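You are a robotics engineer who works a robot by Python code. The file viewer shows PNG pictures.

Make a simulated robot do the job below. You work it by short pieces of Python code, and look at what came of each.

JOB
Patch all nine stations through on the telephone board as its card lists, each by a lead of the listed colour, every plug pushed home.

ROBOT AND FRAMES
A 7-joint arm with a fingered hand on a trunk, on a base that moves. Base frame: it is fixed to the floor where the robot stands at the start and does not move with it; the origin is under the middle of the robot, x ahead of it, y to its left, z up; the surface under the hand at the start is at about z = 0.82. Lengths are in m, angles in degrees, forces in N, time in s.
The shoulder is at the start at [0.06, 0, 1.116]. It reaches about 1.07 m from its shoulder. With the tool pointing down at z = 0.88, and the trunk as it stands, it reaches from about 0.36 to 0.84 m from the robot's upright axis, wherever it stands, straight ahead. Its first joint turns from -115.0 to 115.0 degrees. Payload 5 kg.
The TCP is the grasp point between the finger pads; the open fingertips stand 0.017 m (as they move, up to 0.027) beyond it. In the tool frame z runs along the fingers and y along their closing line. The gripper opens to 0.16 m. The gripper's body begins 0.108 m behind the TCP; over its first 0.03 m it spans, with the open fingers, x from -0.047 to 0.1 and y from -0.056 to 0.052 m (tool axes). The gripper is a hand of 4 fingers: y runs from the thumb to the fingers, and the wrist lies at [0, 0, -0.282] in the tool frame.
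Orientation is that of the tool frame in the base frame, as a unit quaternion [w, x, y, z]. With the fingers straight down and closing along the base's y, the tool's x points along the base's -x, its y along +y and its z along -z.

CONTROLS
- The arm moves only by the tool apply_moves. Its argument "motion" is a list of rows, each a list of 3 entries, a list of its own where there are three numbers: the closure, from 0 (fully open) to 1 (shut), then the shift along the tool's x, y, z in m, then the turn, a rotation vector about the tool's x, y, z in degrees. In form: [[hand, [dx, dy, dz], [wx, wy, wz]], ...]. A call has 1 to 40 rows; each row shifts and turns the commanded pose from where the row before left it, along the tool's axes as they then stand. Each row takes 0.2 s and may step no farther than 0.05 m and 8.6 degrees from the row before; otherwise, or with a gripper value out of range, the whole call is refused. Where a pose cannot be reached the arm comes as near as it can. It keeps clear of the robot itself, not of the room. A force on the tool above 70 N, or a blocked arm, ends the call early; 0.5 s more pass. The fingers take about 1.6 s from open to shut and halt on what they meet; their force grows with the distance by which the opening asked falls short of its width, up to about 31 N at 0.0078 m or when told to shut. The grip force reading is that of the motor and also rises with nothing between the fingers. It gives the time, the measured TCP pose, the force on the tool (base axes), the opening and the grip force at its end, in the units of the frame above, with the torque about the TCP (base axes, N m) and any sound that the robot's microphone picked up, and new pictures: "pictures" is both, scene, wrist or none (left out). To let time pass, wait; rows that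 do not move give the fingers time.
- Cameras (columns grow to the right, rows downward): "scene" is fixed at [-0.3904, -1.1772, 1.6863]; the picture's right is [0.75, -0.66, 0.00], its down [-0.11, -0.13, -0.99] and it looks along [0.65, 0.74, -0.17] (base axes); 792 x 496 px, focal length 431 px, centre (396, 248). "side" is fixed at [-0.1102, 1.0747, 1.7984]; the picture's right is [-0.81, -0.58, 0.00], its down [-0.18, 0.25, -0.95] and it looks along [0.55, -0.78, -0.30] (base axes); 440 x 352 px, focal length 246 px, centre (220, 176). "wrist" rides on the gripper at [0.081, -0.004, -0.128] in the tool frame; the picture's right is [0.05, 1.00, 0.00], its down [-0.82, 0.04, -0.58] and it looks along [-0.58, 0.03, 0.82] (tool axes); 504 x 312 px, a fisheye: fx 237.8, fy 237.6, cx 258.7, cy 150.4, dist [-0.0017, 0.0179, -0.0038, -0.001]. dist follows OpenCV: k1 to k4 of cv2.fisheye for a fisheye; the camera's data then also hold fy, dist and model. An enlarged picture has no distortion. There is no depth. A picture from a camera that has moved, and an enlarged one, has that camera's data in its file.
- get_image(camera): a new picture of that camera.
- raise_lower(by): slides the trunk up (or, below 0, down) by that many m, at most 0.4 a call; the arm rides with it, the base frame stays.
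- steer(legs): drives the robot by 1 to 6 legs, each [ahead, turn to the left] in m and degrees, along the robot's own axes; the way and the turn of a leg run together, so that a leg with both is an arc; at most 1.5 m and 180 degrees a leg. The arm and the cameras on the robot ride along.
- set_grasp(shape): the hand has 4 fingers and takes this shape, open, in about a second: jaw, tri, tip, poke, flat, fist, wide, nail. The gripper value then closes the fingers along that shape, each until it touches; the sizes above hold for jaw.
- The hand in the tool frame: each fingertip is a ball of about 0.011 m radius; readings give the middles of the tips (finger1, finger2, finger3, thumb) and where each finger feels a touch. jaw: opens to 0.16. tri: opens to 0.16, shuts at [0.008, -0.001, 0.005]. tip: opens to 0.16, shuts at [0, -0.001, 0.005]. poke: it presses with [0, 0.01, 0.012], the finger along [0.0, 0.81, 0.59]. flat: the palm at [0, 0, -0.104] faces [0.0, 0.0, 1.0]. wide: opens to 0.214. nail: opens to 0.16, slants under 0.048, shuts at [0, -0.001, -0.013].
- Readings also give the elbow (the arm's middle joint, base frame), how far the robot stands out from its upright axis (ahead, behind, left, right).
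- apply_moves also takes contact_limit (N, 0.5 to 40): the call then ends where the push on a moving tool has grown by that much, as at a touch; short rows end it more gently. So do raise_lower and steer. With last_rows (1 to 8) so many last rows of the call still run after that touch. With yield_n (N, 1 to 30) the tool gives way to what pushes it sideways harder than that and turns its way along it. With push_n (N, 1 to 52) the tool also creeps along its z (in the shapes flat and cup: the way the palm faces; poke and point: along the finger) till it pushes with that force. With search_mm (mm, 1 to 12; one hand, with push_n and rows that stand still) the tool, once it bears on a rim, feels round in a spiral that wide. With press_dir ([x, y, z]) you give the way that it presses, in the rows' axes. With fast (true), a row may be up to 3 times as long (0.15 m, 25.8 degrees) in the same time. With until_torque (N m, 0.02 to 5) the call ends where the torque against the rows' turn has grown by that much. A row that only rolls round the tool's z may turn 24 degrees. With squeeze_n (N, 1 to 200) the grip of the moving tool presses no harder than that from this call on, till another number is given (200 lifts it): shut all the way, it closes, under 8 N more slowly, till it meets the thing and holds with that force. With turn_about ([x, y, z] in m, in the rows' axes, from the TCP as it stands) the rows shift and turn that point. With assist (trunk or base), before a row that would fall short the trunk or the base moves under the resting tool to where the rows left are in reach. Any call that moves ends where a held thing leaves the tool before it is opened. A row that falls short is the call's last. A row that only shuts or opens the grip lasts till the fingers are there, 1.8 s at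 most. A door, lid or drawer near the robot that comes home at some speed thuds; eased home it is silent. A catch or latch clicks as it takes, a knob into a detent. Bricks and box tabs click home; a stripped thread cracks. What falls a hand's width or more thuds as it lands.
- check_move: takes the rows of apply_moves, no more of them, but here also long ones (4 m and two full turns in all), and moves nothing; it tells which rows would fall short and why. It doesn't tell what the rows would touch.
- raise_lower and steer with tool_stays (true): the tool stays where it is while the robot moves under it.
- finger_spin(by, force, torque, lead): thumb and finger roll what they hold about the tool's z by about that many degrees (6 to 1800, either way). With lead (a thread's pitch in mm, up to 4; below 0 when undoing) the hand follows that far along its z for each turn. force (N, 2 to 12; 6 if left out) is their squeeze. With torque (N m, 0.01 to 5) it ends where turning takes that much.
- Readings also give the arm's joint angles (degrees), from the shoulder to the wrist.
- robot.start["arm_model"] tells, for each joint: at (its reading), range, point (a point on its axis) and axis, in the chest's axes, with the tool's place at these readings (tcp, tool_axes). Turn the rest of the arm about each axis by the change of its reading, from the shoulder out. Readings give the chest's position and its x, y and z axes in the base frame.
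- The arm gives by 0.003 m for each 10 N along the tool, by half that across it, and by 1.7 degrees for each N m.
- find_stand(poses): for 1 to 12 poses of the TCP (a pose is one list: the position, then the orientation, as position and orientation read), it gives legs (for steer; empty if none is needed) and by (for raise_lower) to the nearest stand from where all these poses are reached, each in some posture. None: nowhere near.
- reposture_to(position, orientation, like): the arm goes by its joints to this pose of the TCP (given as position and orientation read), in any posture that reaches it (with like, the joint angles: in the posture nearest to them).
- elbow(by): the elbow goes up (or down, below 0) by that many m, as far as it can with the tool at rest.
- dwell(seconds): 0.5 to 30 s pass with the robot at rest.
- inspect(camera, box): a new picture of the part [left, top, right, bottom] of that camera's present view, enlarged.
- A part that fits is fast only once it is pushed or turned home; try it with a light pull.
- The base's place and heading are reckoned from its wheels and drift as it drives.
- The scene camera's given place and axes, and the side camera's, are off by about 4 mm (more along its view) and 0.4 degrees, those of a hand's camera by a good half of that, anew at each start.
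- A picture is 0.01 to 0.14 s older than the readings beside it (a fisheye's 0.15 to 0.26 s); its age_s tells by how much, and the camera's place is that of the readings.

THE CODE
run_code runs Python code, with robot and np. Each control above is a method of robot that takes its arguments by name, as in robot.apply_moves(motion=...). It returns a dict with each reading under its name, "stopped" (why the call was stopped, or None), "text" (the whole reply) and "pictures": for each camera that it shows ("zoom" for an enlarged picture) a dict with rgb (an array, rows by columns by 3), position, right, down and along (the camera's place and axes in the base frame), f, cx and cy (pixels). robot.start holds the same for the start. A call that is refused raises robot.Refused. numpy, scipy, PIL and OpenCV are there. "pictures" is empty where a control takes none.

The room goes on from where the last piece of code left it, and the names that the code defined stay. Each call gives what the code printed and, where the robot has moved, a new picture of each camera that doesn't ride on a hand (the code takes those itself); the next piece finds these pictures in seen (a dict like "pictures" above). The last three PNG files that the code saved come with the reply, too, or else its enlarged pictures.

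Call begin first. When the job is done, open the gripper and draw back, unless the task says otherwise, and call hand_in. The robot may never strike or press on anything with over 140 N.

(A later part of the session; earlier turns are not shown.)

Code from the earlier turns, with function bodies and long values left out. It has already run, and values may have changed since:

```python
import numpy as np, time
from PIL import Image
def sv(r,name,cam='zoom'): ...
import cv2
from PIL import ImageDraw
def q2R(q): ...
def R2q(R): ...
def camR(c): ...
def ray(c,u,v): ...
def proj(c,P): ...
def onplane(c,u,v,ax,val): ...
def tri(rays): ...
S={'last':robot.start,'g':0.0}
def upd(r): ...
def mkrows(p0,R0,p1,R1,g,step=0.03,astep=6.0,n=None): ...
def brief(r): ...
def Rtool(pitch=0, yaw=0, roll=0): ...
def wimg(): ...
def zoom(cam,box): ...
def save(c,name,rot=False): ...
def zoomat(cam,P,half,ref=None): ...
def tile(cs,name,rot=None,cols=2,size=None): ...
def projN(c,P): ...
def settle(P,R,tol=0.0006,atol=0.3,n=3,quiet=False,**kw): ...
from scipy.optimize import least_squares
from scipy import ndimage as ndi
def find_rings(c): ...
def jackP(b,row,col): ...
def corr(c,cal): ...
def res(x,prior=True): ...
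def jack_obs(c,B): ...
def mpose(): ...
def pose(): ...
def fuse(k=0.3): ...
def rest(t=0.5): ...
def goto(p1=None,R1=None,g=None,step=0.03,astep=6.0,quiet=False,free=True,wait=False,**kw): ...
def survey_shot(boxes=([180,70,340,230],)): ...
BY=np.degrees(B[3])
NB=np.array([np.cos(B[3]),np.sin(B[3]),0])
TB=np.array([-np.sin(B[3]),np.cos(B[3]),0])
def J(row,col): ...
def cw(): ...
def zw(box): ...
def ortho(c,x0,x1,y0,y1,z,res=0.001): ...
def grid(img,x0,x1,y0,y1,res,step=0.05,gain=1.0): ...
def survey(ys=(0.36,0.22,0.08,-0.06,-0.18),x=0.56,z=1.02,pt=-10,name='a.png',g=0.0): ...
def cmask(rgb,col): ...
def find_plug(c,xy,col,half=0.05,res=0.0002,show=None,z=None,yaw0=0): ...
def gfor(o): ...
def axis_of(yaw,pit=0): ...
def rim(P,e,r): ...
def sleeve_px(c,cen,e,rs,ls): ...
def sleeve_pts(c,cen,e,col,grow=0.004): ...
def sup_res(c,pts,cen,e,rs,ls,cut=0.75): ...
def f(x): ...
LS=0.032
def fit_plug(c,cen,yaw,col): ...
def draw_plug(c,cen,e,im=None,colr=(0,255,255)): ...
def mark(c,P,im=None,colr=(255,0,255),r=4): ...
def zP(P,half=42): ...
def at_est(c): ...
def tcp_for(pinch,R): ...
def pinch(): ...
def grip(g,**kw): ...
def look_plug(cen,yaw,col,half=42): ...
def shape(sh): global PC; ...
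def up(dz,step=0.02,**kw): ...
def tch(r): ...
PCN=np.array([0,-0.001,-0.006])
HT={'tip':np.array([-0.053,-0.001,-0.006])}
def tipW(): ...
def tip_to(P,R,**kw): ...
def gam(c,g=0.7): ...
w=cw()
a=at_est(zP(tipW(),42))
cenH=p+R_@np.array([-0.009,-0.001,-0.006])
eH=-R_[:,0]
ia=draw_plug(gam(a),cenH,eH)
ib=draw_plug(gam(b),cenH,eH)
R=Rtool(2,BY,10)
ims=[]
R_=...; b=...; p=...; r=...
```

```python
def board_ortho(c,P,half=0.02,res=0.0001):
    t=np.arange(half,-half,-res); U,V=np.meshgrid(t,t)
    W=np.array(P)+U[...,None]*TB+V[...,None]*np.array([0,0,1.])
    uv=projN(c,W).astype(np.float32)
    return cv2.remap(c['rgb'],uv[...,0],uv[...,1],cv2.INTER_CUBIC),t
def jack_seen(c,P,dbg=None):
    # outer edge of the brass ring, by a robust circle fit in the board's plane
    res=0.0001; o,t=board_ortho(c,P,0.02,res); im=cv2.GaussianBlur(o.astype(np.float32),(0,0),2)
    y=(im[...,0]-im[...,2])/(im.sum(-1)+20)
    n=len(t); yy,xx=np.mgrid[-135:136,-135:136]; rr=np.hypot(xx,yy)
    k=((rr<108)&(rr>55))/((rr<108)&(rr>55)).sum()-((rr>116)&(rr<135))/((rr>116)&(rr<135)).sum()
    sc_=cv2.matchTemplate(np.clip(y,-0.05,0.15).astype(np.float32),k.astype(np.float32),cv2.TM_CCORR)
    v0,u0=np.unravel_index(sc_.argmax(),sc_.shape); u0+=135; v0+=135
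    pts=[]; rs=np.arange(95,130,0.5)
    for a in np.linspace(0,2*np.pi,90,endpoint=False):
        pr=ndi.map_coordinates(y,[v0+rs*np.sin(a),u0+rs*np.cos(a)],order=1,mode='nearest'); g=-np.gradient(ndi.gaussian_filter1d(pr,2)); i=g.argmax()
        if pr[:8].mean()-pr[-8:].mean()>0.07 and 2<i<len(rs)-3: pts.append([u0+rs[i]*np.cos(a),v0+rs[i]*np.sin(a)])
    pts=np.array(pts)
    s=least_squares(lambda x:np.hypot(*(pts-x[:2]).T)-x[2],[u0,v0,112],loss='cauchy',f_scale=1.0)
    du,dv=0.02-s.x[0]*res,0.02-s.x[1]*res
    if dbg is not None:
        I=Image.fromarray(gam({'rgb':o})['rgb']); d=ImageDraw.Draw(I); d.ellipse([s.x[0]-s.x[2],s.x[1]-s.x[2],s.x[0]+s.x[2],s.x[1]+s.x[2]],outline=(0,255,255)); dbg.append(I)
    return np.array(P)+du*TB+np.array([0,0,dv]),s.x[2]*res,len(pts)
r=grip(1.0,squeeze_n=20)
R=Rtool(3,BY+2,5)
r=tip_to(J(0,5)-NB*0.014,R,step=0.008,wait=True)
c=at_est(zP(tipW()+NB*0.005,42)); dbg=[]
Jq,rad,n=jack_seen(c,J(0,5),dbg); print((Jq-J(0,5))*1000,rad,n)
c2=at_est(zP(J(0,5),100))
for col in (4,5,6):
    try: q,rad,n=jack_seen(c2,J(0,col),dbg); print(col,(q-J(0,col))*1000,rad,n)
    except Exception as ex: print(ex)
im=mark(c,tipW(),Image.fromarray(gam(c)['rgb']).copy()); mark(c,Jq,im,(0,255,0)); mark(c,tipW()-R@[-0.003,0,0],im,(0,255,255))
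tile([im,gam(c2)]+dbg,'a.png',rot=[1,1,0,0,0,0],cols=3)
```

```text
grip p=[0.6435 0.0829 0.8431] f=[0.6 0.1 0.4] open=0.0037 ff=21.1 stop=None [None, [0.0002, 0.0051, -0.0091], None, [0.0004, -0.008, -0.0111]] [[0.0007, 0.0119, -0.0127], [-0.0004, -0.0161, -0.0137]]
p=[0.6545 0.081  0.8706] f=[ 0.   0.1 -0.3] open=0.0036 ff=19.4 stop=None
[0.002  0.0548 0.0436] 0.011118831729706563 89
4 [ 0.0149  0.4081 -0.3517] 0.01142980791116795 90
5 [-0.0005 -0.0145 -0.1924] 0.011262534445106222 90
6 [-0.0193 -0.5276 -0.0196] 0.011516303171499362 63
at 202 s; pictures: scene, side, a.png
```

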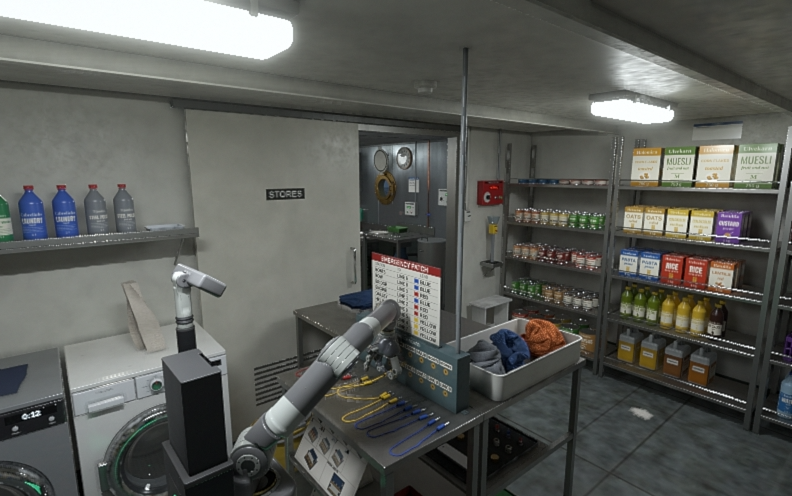

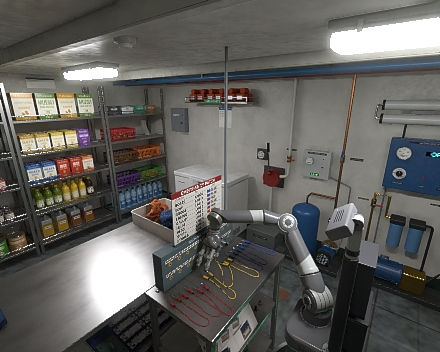

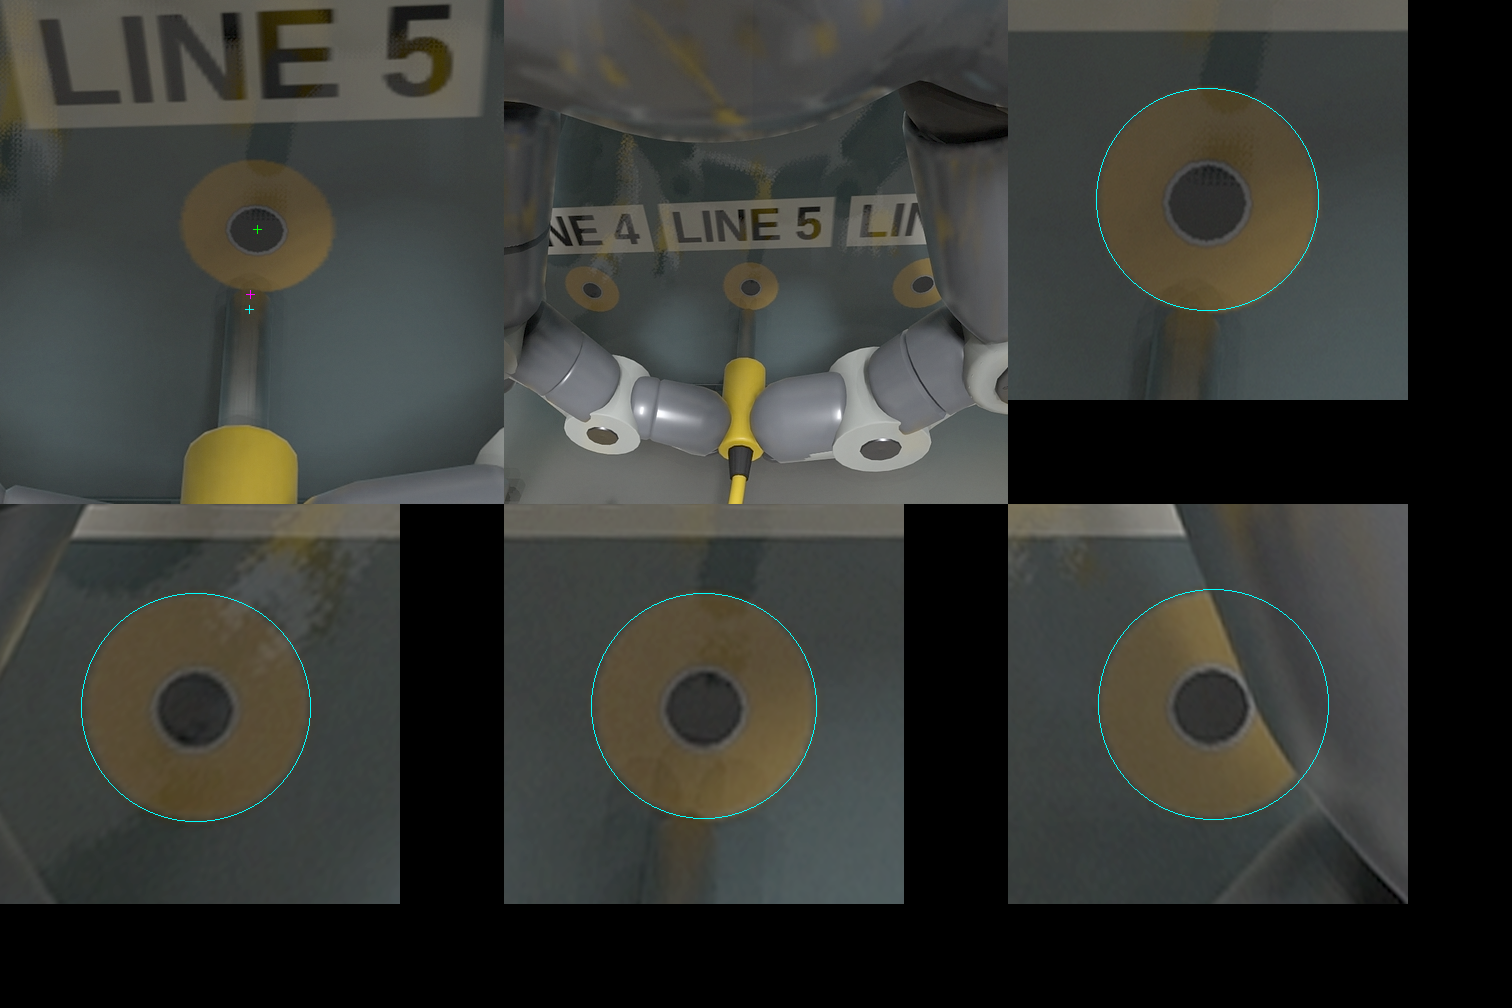

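```python
def depth(j): return (tipW()-J(*j))@NB
def mdepth(j): p,R=mpose(); return (p+R@HT['tip']-J(*j))@NB
def snd(r): return [l for l in r['text'].split('\n') if 'sound' in l or 'click' in l or 'thud' in l or 'heard' in l]
T=Jq+[0,0,0.0004]-TB*0.0004
r=tip_to(T-NB*0.005,R,step=0.004,free=False)
r=tip_to(T+NB*0.009,R,step=0.001,contact_limit=5,free=False); print(r['text']); r=rest(); print(r['force'],r['moment'],mdepth((0,5)))
c=at_est(zP(J(0,5)-NB*0.02,60)); im=draw_plug(gam(c),pose()[0]+pose()[1]@np.array([-0.009,-0.001,-0.006]),-pose()[1][:,0])
tile([im,cw(),zoomat('scene',tipW()+[0,0,0.05],40),zoomat('side',tipW()+[0,0.03,0.06],35)],'a.png',rot=[1,1,0,0],size=480,cols=2)
```

```text
p=[0.6648 0.0816 0.8716] f=[-0.5  0.6  0. ] open=0.0036 ff=20.2 stop=None
p=[0.6787 0.0803 0.8718] f=[-0.6  0.4 -0.8] open=0.0036 ff=19.8 stop=None
clock: 205.9
position: [0.6787, 0.0803, 0.8718]
orientation: [0.024, 0.003, 0.999, 0.044]
force: [-0.6, 0.4, -0.8]
moment: [-0.02, 0.02, -0.02]
opening: 0.0036
finger_force: 19.8
shape: nail
fingertips: [[0.0299, 0.0953, 0.005], [-0.0003, 0.0119, -0.0108], [-0.029, 0.0949, 0.0049], [0.0001, -0.0175, -0.0139]]
touch: [-, [-0.0002, 0.0057, -0.01], -, [0.0004, -0.0075, -0.0108]]
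joint angles: [32.9, 43.2, 69.8, 71.4, -69.4, 103.3, -92.2]
elbow: [0.3127, -0.1194, 1.1187]
joints allow a turn about the tool's z of: [280.0, -80.0]
trunk travel left (down, up): [-0.454, 0.536]
robot x, y, heading: [-0.0004, -0.0033, -0.3]
stands out: [0.722, 0.302, 0.345, 0.345]
chest position: [0.0009, 0.0003, 0.8455]
chest axes: [[1.0, 0.0, -0.0002], [0.0, 1.0, -0.0001], [0.0002, 0.0001, 1.0]]
[-0.5, -0.3, -0.8] [-0.02, 0.03, -0.02] 0.009765223039943906
at 206 s; pictures: scene, side, a.png
```

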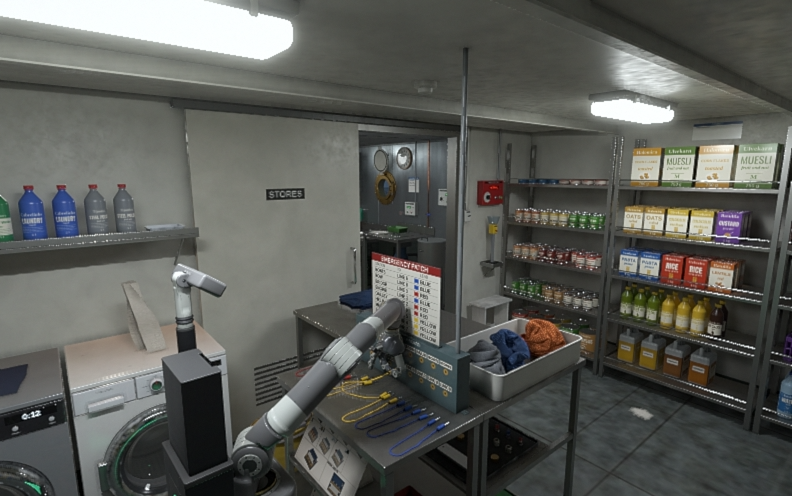

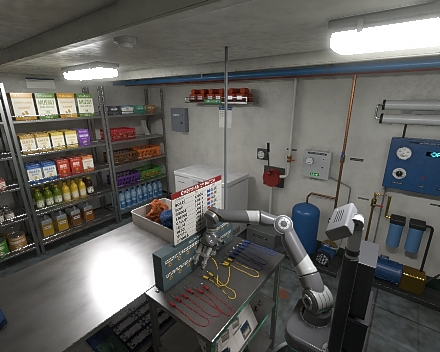

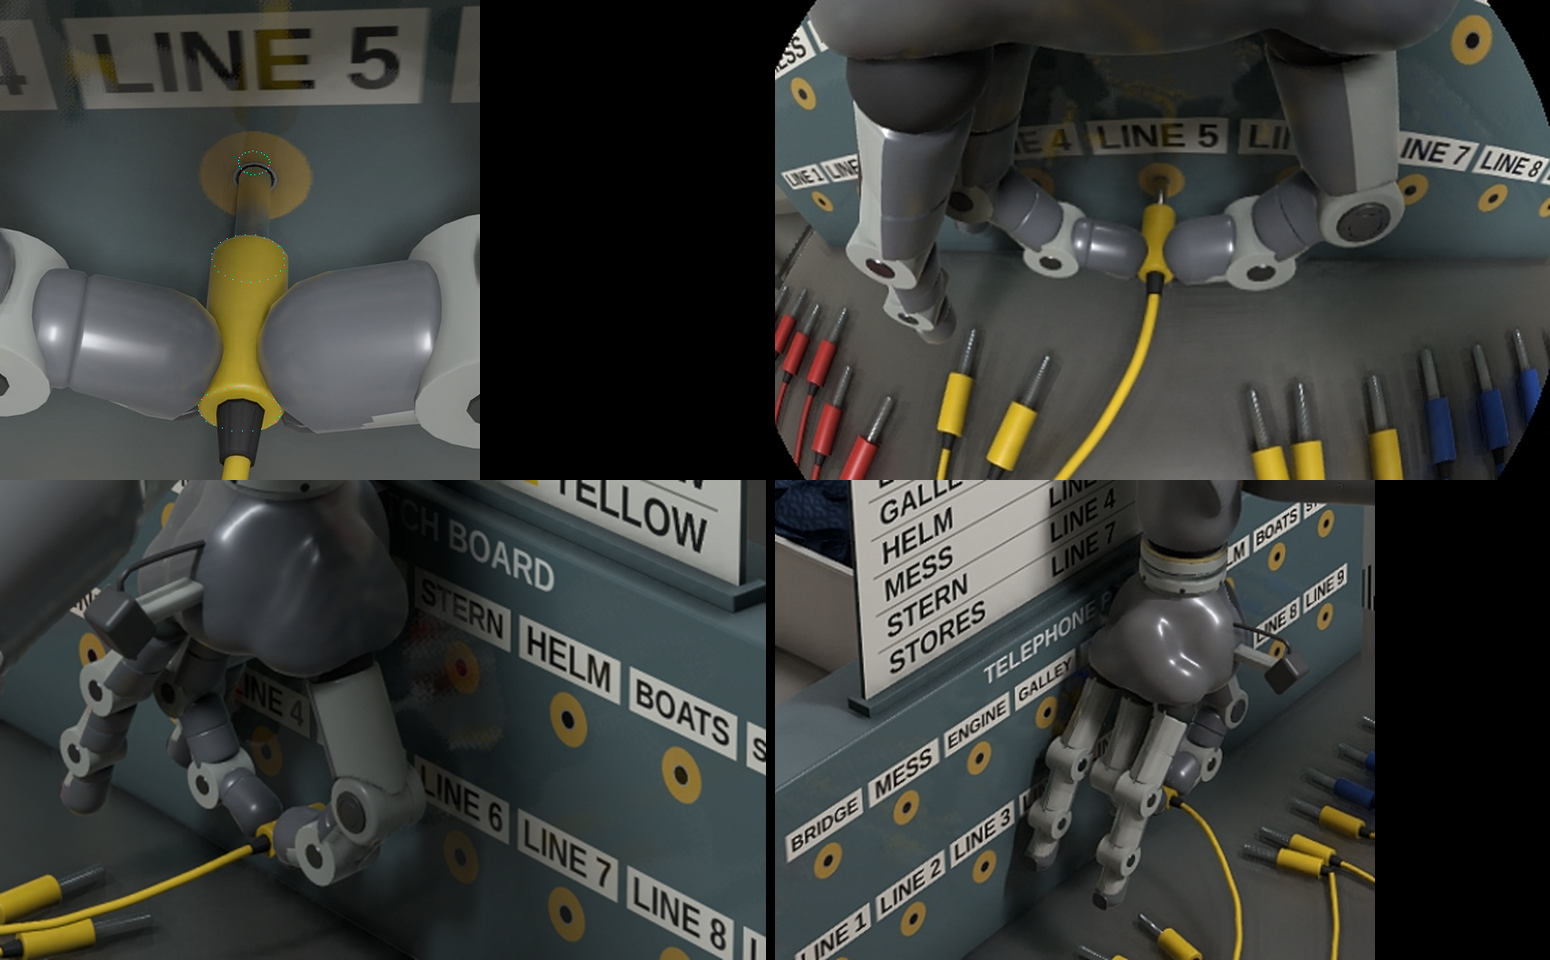

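```python
AX0=T.copy()
def pinch_to(P,R,**kw): return goto(tcp_for(P,R),R,**kw)
ims=[]
for dp,pt,yw,dz,dy in ((0.040,6,4,-0.0015,-0.001),(0.035,8,6,-0.001,-0.0007)):
    R=Rtool(pt,BY+yw,5)
    r=pinch_to(AX0-NB*dp+[0,0,dz]+TB*dy,R,step=0.001,contact_limit=8,free=False); print(snd(r),tch(r)); st=r['stopped']
    r=rest(); print(r['force'],r['moment'],mdepth((0,5)),r['opening'],snd(r))
    c=at_est(zP(J(0,5)-NB*0.02,60)); ims.append(draw_plug(gam(c),pose()[0]+pose()[1]@np.array([-0.009,-0.001,-0.006]),-pose()[1][:,0]))
    if st: break
tile(ims+[zoomat('side',tipW()+[0,0.03,0.06],35)],'a.png',rot=[1]*len(ims)+[0],size=480,cols=3)
```

```text
p=[0.6846 0.0812 0.8739] f=[-2.5 -1.4 -2. ] open=0.0036 ff=19.9 stop=None
[] [None, [0.0006, 0.005, -0.0103], None, [-0.0014, -0.008, -0.0087]]
[-3.0, -2.1, -1.3] [-0.01, 0.04, -0.1] 0.015123829393917704 0.0036 []
p=[0.6882 0.0798 0.8721] f=[-3.  -2.4 -2.4] open=0.0034 ff=19.6 stop=None
[] [None, [0.0007, 0.005, -0.0094], None, [-0.0025, -0.0083, -0.0088]]
[-3.2, -1.3, -1.8] [0.02, 0.04, -0.15] 0.018336498441811764 0.0033 []
at 211 s; pictures: scene, side, a.png
```

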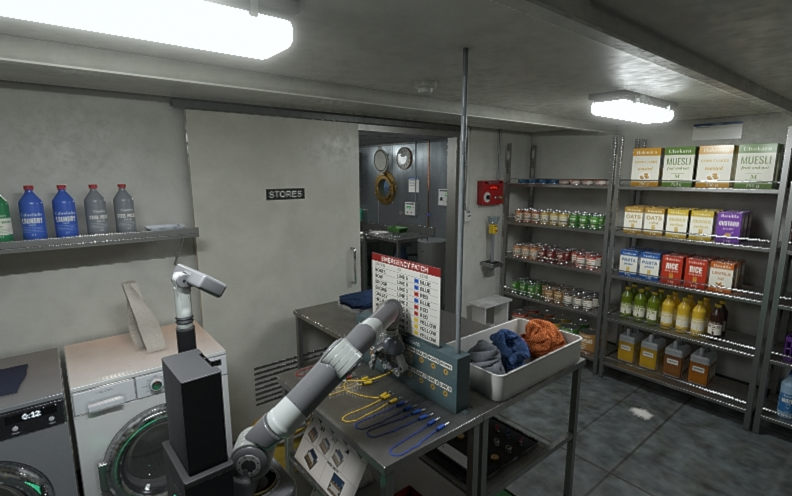

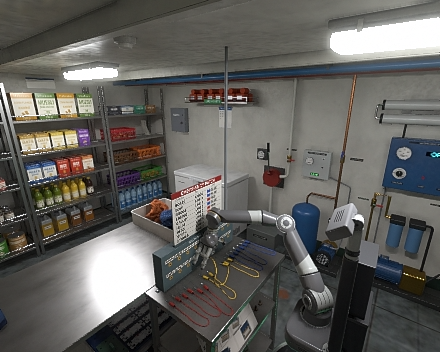

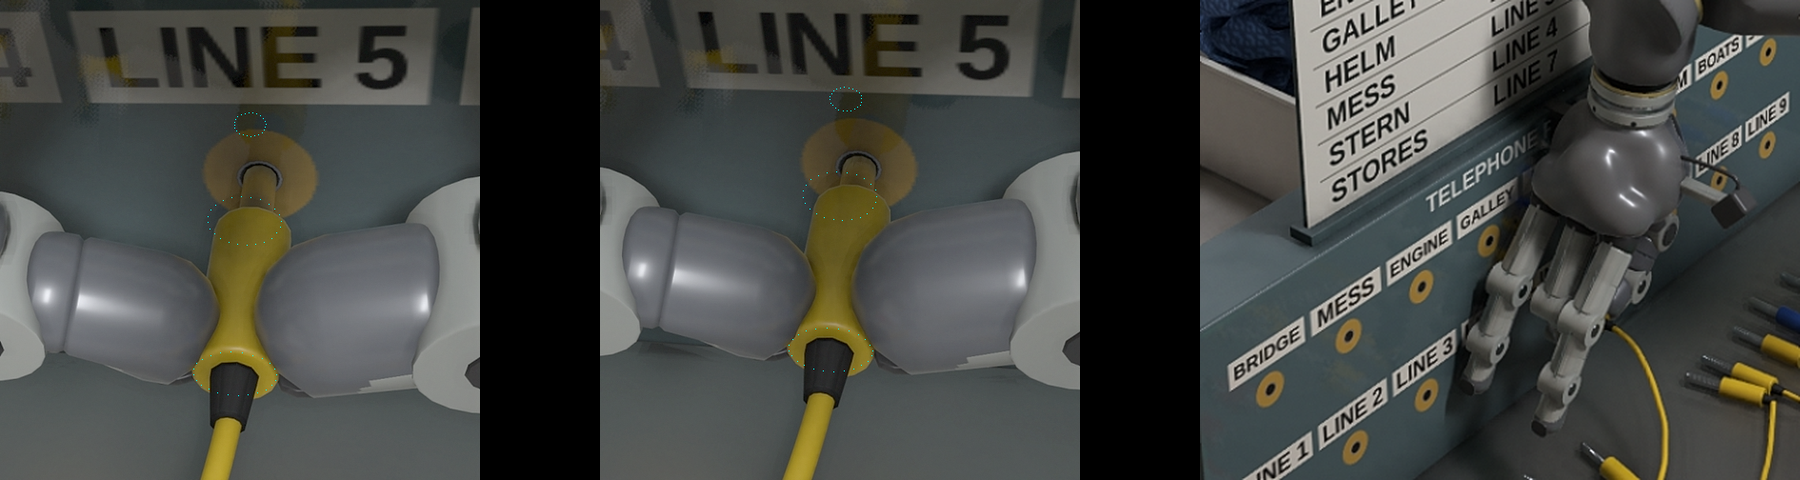

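```python
r=grip(gfor(0.021)); print(r['fingertips']); rest()
a=at_est(zP(J(0,5)-NB*0.02,60))
R=Rtool(8,BY+3,5)
PCB=np.array([0,-0.001,-0.0125])
def ball_to(P,R,**kw): return goto(np.array(P)-R@PCB,R,**kw)
def ballW(): p,R=pose(); return p+R@PCB
r=ball_to(AX0-NB*0.051,R,step=0.004,wait=True)
b=at_est(zP(J(0,5)-NB*0.03,60))
r=grip(1.0,squeeze_n=15); r=rest(); print(brief(r),r['moment'])
c=at_est(zP(J(0,5)-NB*0.03,60))
tile([gam(a),gam(b),gam(c)],'a.png',rot=[1]*3,cols=3)
```

```text
grip p=[0.6883 0.0799 0.8719] f=[ 0.3 -0.6 -0.5] open=0.0219 ff=0.1 stop=None None [[0.0002, 0.0206, -0.012], [-0.0002, -0.0246, -0.0136]]
[[0.0302, 0.1238, -0.0136], [0.0002, 0.0206, -0.012], [-0.0297, 0.1209, -0.0115], [-0.0002, -0.0246, -0.0136]]
p=[0.6757 0.0829 0.8702] f=[-0.2 -0.7 -0.3] open=0.0219 ff=0.1 stop=None
grip p=[0.6755 0.0833 0.8691] f=[-0.8 -0.2 -0.4] open=0.0048 ff=6.8 stop=None [None, [-0.0026, 0.0031, -0.0101], None, [-0.0064, -0.0077, -0.0101]] [[0.0004, 0.0109, -0.0122], [-0.0002, -0.0164, -0.014]]
p=[0.6755 0.0833 0.8692] f=[-1.2  0.9  0.1] open=0.0048 ff=6.8 stop=None [-0.01, -0.03, 0.01]
at 217 s; pictures: scene, side, a.png
```

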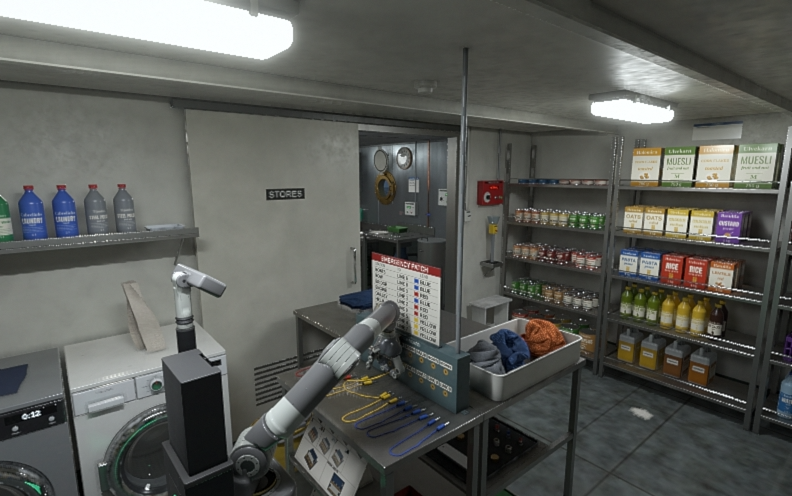

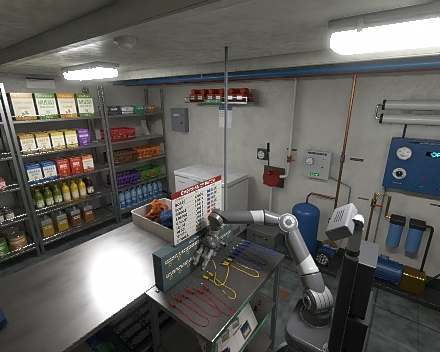

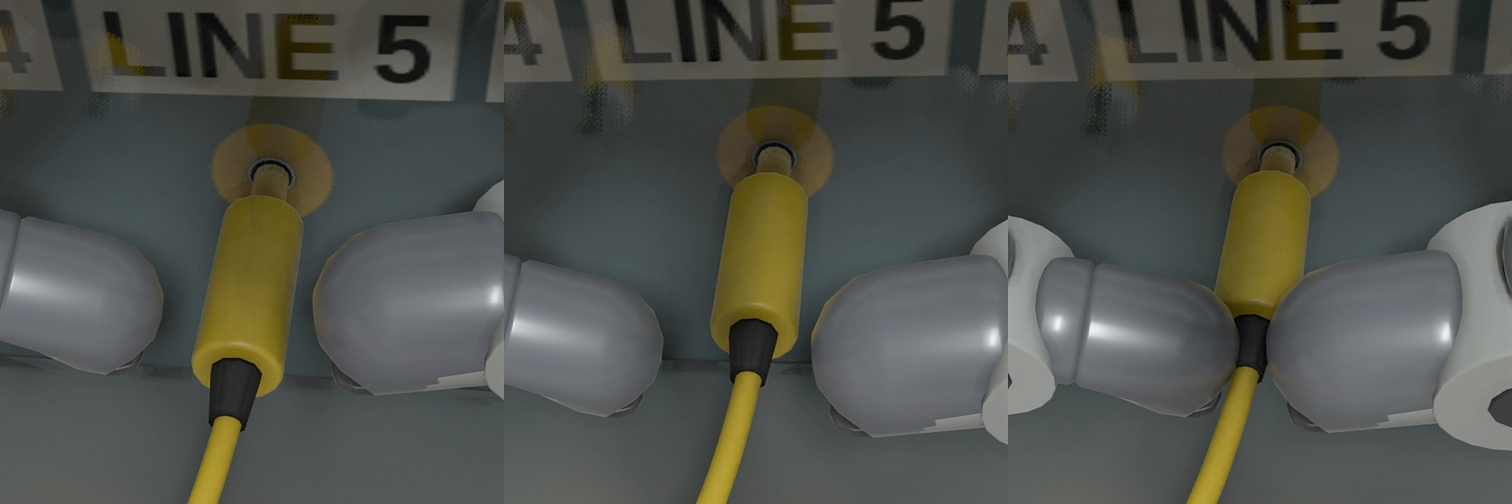

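```python
ims=[]
goto(pose()[0]-TB*0.001,free=False,quiet=True)
for k in range(9):
    r=goto(pose()[0]+NB*0.002,step=0.001,free=False,quiet=True); s1=snd(r); f1=r['force']
    r=rest(); print(k,round((AX0-ballW())@NB*1000,1),r['position'],f1,r['force'],r['moment'],r['opening'],r['finger_force'],s1,snd(r),tch(r))
    ims.append(gam(zP(J(0,5)-NB*0.02,50)))
    if r['force'][0]<-20: break
tile(ims[-6:],'a.png',rot=[1]*6,cols=3)
```

```text
0 48.8 [0.676, 0.0802, 0.8705] [-4.7, 0.1, -0.1] [-4.9, -0.4, -0.2] [0.01, -0.03, -0.1] 0.0022 15.2 [] [] [None, [-0.0019, 0.0026, -0.0102], None, [-0.006, -0.0078, -0.0107]]
1 46.8 [0.6769, 0.0809, 0.8701] [-8.9, -1.9, 0.1] [-8.0, -0.5, -0.7] [0.02, -0.11, -0.07] 0.0022 15.5 [] [] [None, [-0.0017, 0.0028, -0.0106], None, [-0.0056, -0.0082, -0.011]]
2 44.8 [0.6774, 0.0803, 0.8707] [-11.3, -0.7, 0.1] [-11.0, -0.5, 0.7] [0.0, -0.13, -0.12] 0.0022 14.6 [] [] [None, [-0.0029, 0.0033, -0.0103], None, [-0.0058, -0.008, -0.011]]
3 42.8 [0.6779, 0.0817, 0.8699] [-13.1, -2.0, 1.3] [-12.9, -1.0, 0.8] [-0.02, -0.15, -0.14] 0.0022 14.7 [] [] [None, [-0.0026, 0.0036, -0.0093], None, [-0.0055, -0.0076, -0.011]]
4 40.8 [0.6817, 0.0824, 0.8703] [-9.2, -1.9, 0.4] [-9.6, -1.3, -0.1] [0.04, -0.11, -0.14] 0.0022 15.2 [] [] [None, [-0.0026, 0.0024, -0.0105], None, [-0.0065, -0.0081, -0.0109]]
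5 38.8 [0.6838, 0.0814, 0.8707] [-9.1, -1.9, 0.2] [-9.1, -0.7, -0.3] [0.03, -0.12, -0.1] 0.0022 14.9 [] [] [None, [-0.0022, 0.003, -0.0093], None, [-0.0062, -0.0078, -0.0113]]
6 36.8 [0.6868, 0.0809, 0.871] [-8.9, -1.1, 0.1] [-9.8, -2.1, -0.1] [0.02, -0.03, -0.12] 0.002 15.1 [] ['heard: snap'] [None, [-0.0022, 0.0026, -0.0105], None, [-0.0061, -0.008, -0.0103]]
7 34.8 [0.6878, 0.0817, 0.8699] [-9.7, -0.4, -0.5] [-8.2, 0.0, 0.0] [0.05, -0.11, -0.09] 0.002 15.0 [] [] [None, [-0.0031, 0.0032, -0.0102], None, [-0.0063, -0.0074, -0.0114]]
8 32.8 [0.6887, 0.0808, 0.8708] [-15.7, -1.0, 1.6] [-15.7, -1.5, 1.4] [-0.03, -0.16, -0.14] 0.0023 14.7 [] [] [None, [-0.0033, 0.0038, -0.0102], None, [-0.0067, -0.0075, -0.0108]]
at 228 s; pictures: scene, side, a.png
```

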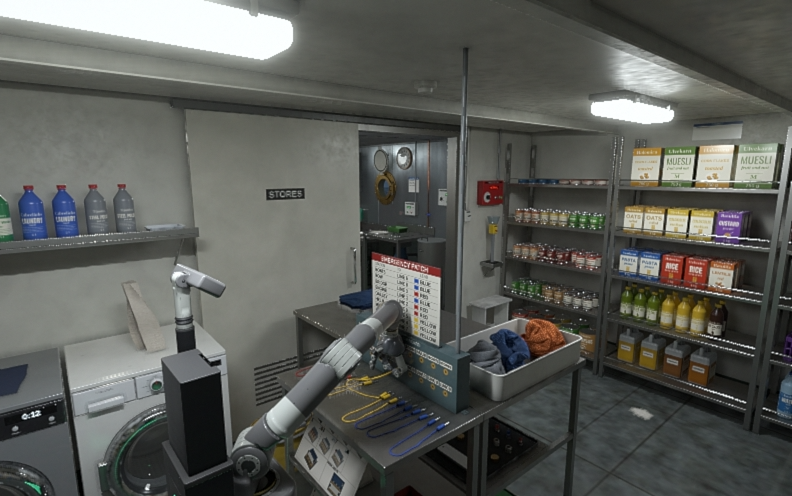

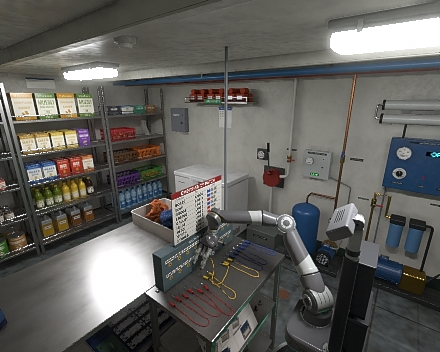

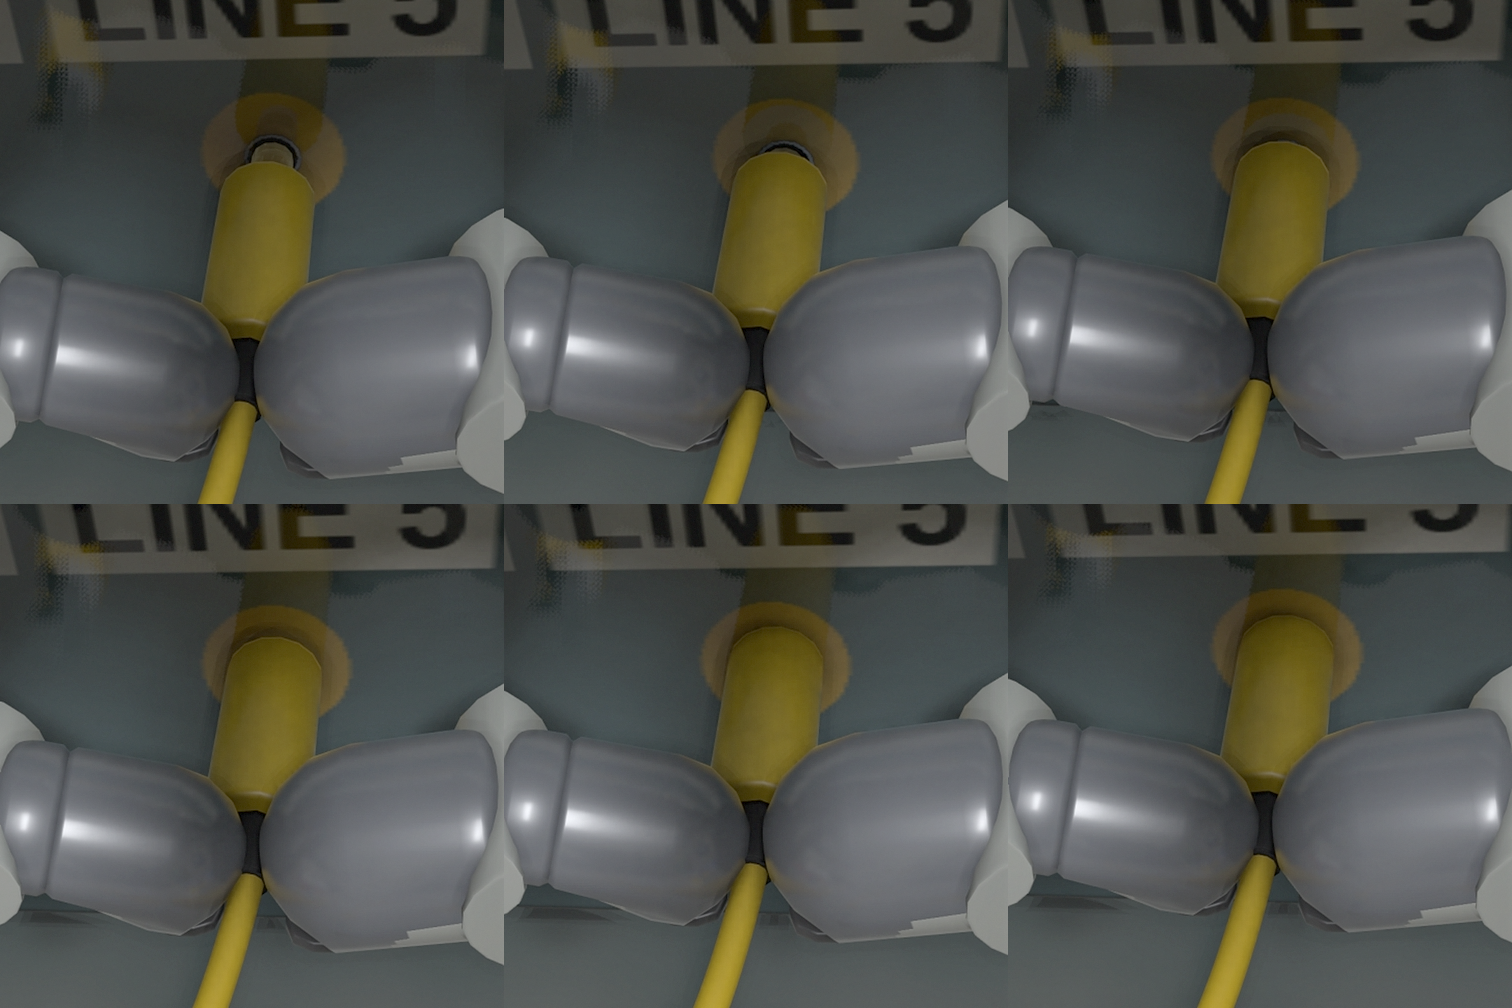

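```python
r=goto(pose()[0]+NB*0.0015,step=0.001,free=False,quiet=True); r=rest(); print(brief(r),r['moment'],tch(r)); a=gam(zP(J(0,5)-NB*0.02,50))
goto(pose()[0]-NB*0.005,step=0.002,free=False); grip(gfor(0.025))
goto(pose()[0]-NB*0.012+[0,0,0.03],step=0.01,wait=True)
goto([0.63,0.08,0.95],Rtool(0,BY),g=gfor(0.045),wait=True)
b=at_est(zP(J(0,5)-NB*0.016,42)); ib=draw_plug(gam(b),J(0,5)-NB*LS/2,NB)
tile([a,ib,zoomat('scene',J(0,5),22),zoomat('side',J(0,5),16)],'a.png',rot=[1,1,0,0],size=480,cols=2)
r=upd(robot.raise_lower(by=0.17,tool_stays=True)); S['p'],S['R']=mpose(); print(r['joint angles'],r['elbow'])
r=upd(robot.elbow(by=0.1)); S['p'],S['R']=mpose(); print(r['joint angles'],r['elbow'],r['stopped'])
```

```text
p=[0.6888 0.0808 0.8708] f=[-16.7  -0.8   0.6] open=0.0023 ff=15.4 stop=None [0.0, -0.19, -0.13] [None, [-0.0024, 0.0034, -0.009], None, [-0.0062, -0.0075, -0.0111]]
p=[0.6883 0.0804 0.8708] f=[-6.4  1.4  0.4] open=0.0019 ff=15.2 stop=None
grip p=[0.6885 0.0801 0.8701] f=[1.  0.2 0.5] open=0.0267 ff=0.0 stop=None None [[-0.0006, 0.0242, -0.0114], [0.0004, -0.0257, -0.015]]
p=[0.6776 0.0816 0.8992] f=[ 0.2  0.  -1. ] open=0.0265 ff=0.0 stop=None
p=[0.6294 0.0798 0.9516] f=[ 0.5 -0.2 -0.6] open=0.0473 ff=0.1 stop=None
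[36.9, 43.3, 70.3, 88.0, -69.2, 93.2, -78.6] [0.3019, -0.1371, 1.2812]
[14.6, 27.4, 30.7, 88.3, -37.6, 80.6, -92.2] [0.2671, -0.033, 1.3421] None
at 240 s; pictures: scene, side, a.png
```

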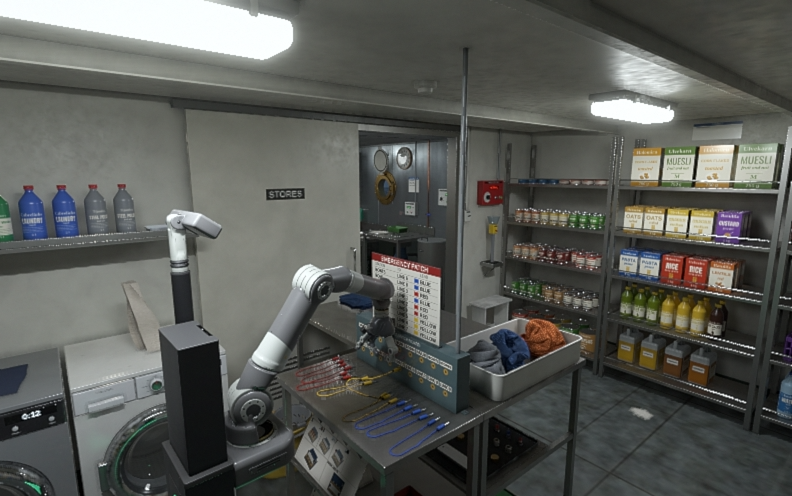

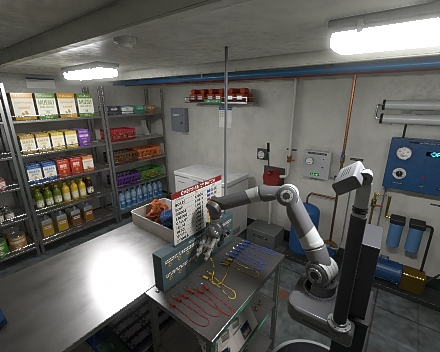

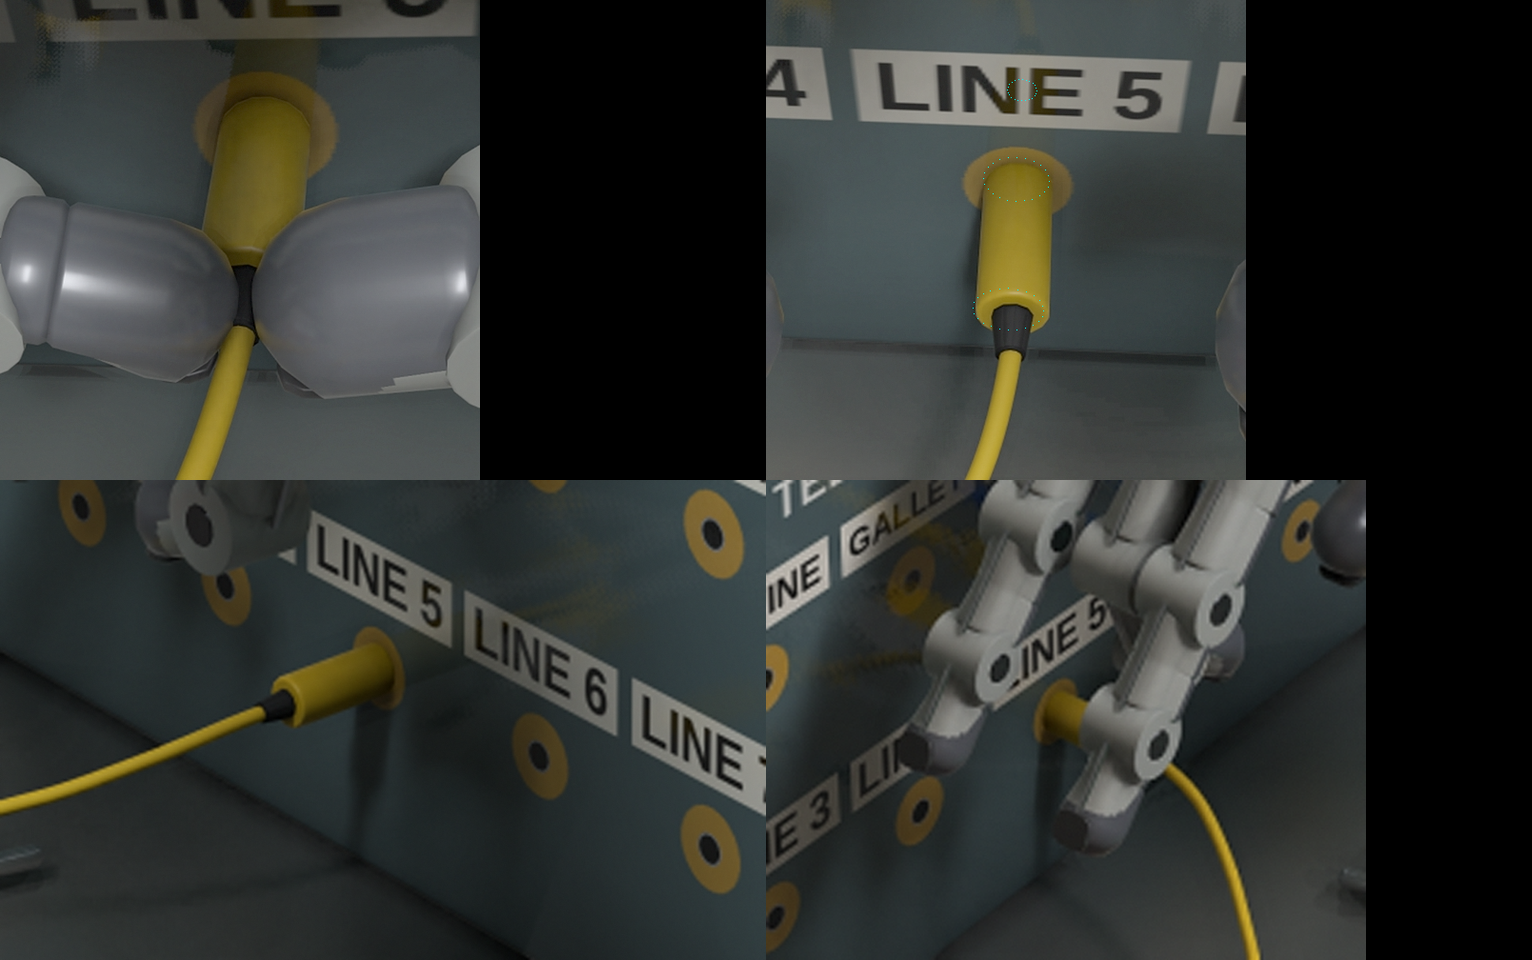

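```python
def survey(ys=(0.36,0.22,0.08,-0.06,-0.18),x=0.53,z=1.04,pt=-20,name='a.png',g=0.0):
    out=[]
    if abs(pose()[0][1]-ys[-1])<abs(pose()[0][1]-ys[0]): ys=ys[::-1]
    p=pose()[0]
    if p[2]<z-0.02: goto([min(p[0],0.58),p[1],z],None,quiet=True)
    for y in ys:
        goto([x,y,z],Rtool(pt),g=g,quiet=True,wait=True,step=0.04)
        out.append((y,cw(),zw([140,10,380,250])))
    res=0.0006; ext=(0.34,0.76,-0.32,0.50)
    Y=np.arange(ext[3],ext[2],-res); near=np.argmin(np.abs(Y[:,None]-np.array([o[0] for o in out])[None]),1)
    img=None
    for k,(y,w,zz) in enumerate(out):
        a=ortho(w,*ext,0.825,res); b=ortho(zz,*ext,0.825,res); m=ndi.binary_erosion(b.sum(-1)>0,iterations=3); a[m]=b[m]
        if img is None: img=np.zeros_like(a)
        img[:,near==k]=a[:,near==k]
    im=grid(gam({'rgb':img},0.8)['rgb'],*ext,res); d=ImageDraw.Draw(im)
    for c in range(1,10):
        p=J(0,c); d.text(((ext[3]-p[1])/res-3,(ext[1]-p[0])/res-14),str(c),fill=(255,0,255))
    im.save(name); S['sv']=out; return out
sv1=survey(); print(S['last']['joint angles'],S['last']['elbow'])
```

```text
[-17.6, 42.7, 31.6, 53.3, -53.9, 129.6, -93.0] [0.3296, 0.1051, 1.278]
at 251 s; pictures: scene, side, a.png
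```

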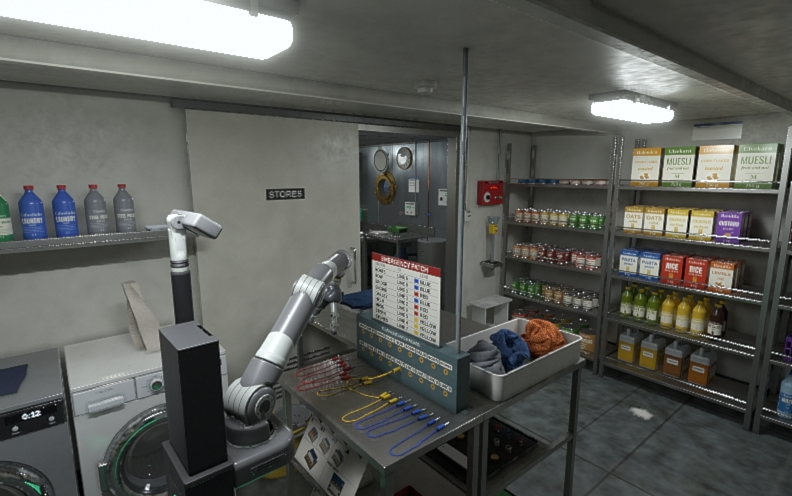

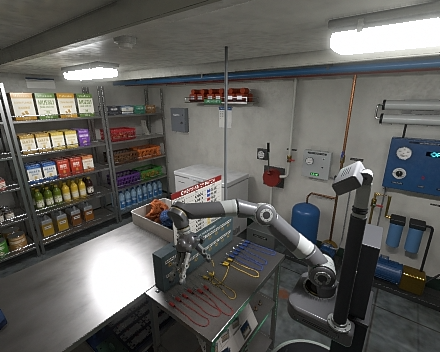

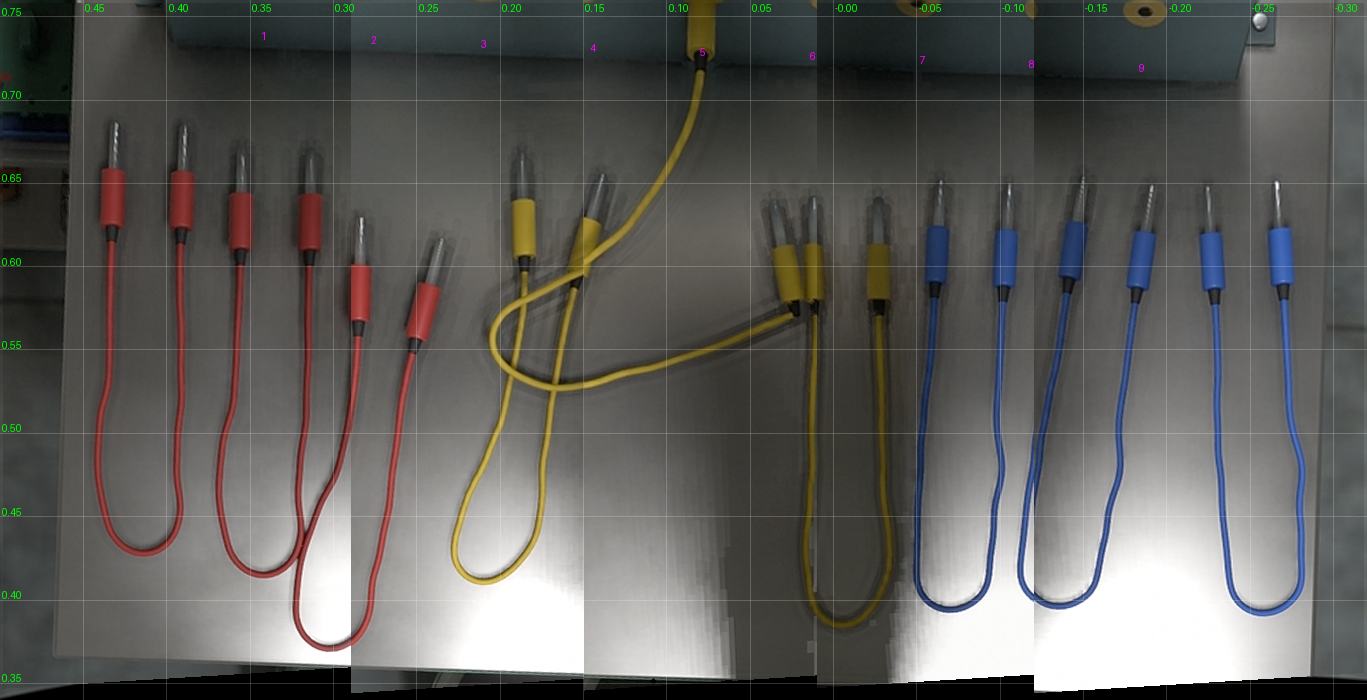

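```python
goto([0.55,0.22,1.0],Rtool(0),g=gfor(0.02),quiet=True)
for g,sq in ((0.96,200),(0.99,200),(1.0,200),(0.87,200),(1.0,5),(0.87,5)):
    r=upd(robot.apply_moves(motion=[[g,[0,0,0],[0,0,0]]],squeeze_n=sq)); S['g']=g
    o=[(r['clock'],r['fingertips'][0])]
    for k in range(2):
        r=rest(1.0); o.append((r['clock'],r['fingertips'][0]))
    print(g,sq,r['opening'],r['finger_force'],o)
a=zoomat('scene',[0.6,0.13,0.84],40); b=zoomat('side',[0.6,0.13,0.84],28)
tile([a,b],'a.png',size=496)
```

```text
0.96 200 0.0062 0.1 [(254.4, [0.0302, 0.121, -0.0108]), (255.4, [0.03, 0.1208, -0.0123]), (256.4, [0.0302, 0.1182, -0.0091])]
0.99 200 0.0001 31.0 [(257.3, [0.0297, 0.12, -0.01]), (258.3, [0.03, 0.1019, 0.0023]), (259.3, [0.0293, 0.1028, 0.0017])]
1.0 200 0.0001 30.6 [(264.5, [0.0299, 0.1082, -0.0012]), (265.5, [0.0299, 0.1082, -0.0012]), (266.5, [0.0299, 0.1082, -0.0012])]
0.87 200 0.0202 0.1 [(267.8, [0.03, 0.125, -0.0153]), (268.8, [0.03, 0.125, -0.0153]), (269.8, [0.03, 0.125, -0.0153])]
1.0 5 0.0001 4.7 [(271.3, [0.0298, 0.1211, -0.0121]), (272.3, [0.031, 0.1005, 0.002]), (273.3, [0.0303, 0.1, 0.0017])]
0.87 5 0.0198 0.0 [(274.5, [0.03, 0.1243, -0.015]), (275.5, [0.0297, 0.1241, -0.0148]), (276.5, [0.0297, 0.1241, -0.0148])]
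at 277 s; pictures: scene, side, a.png
```

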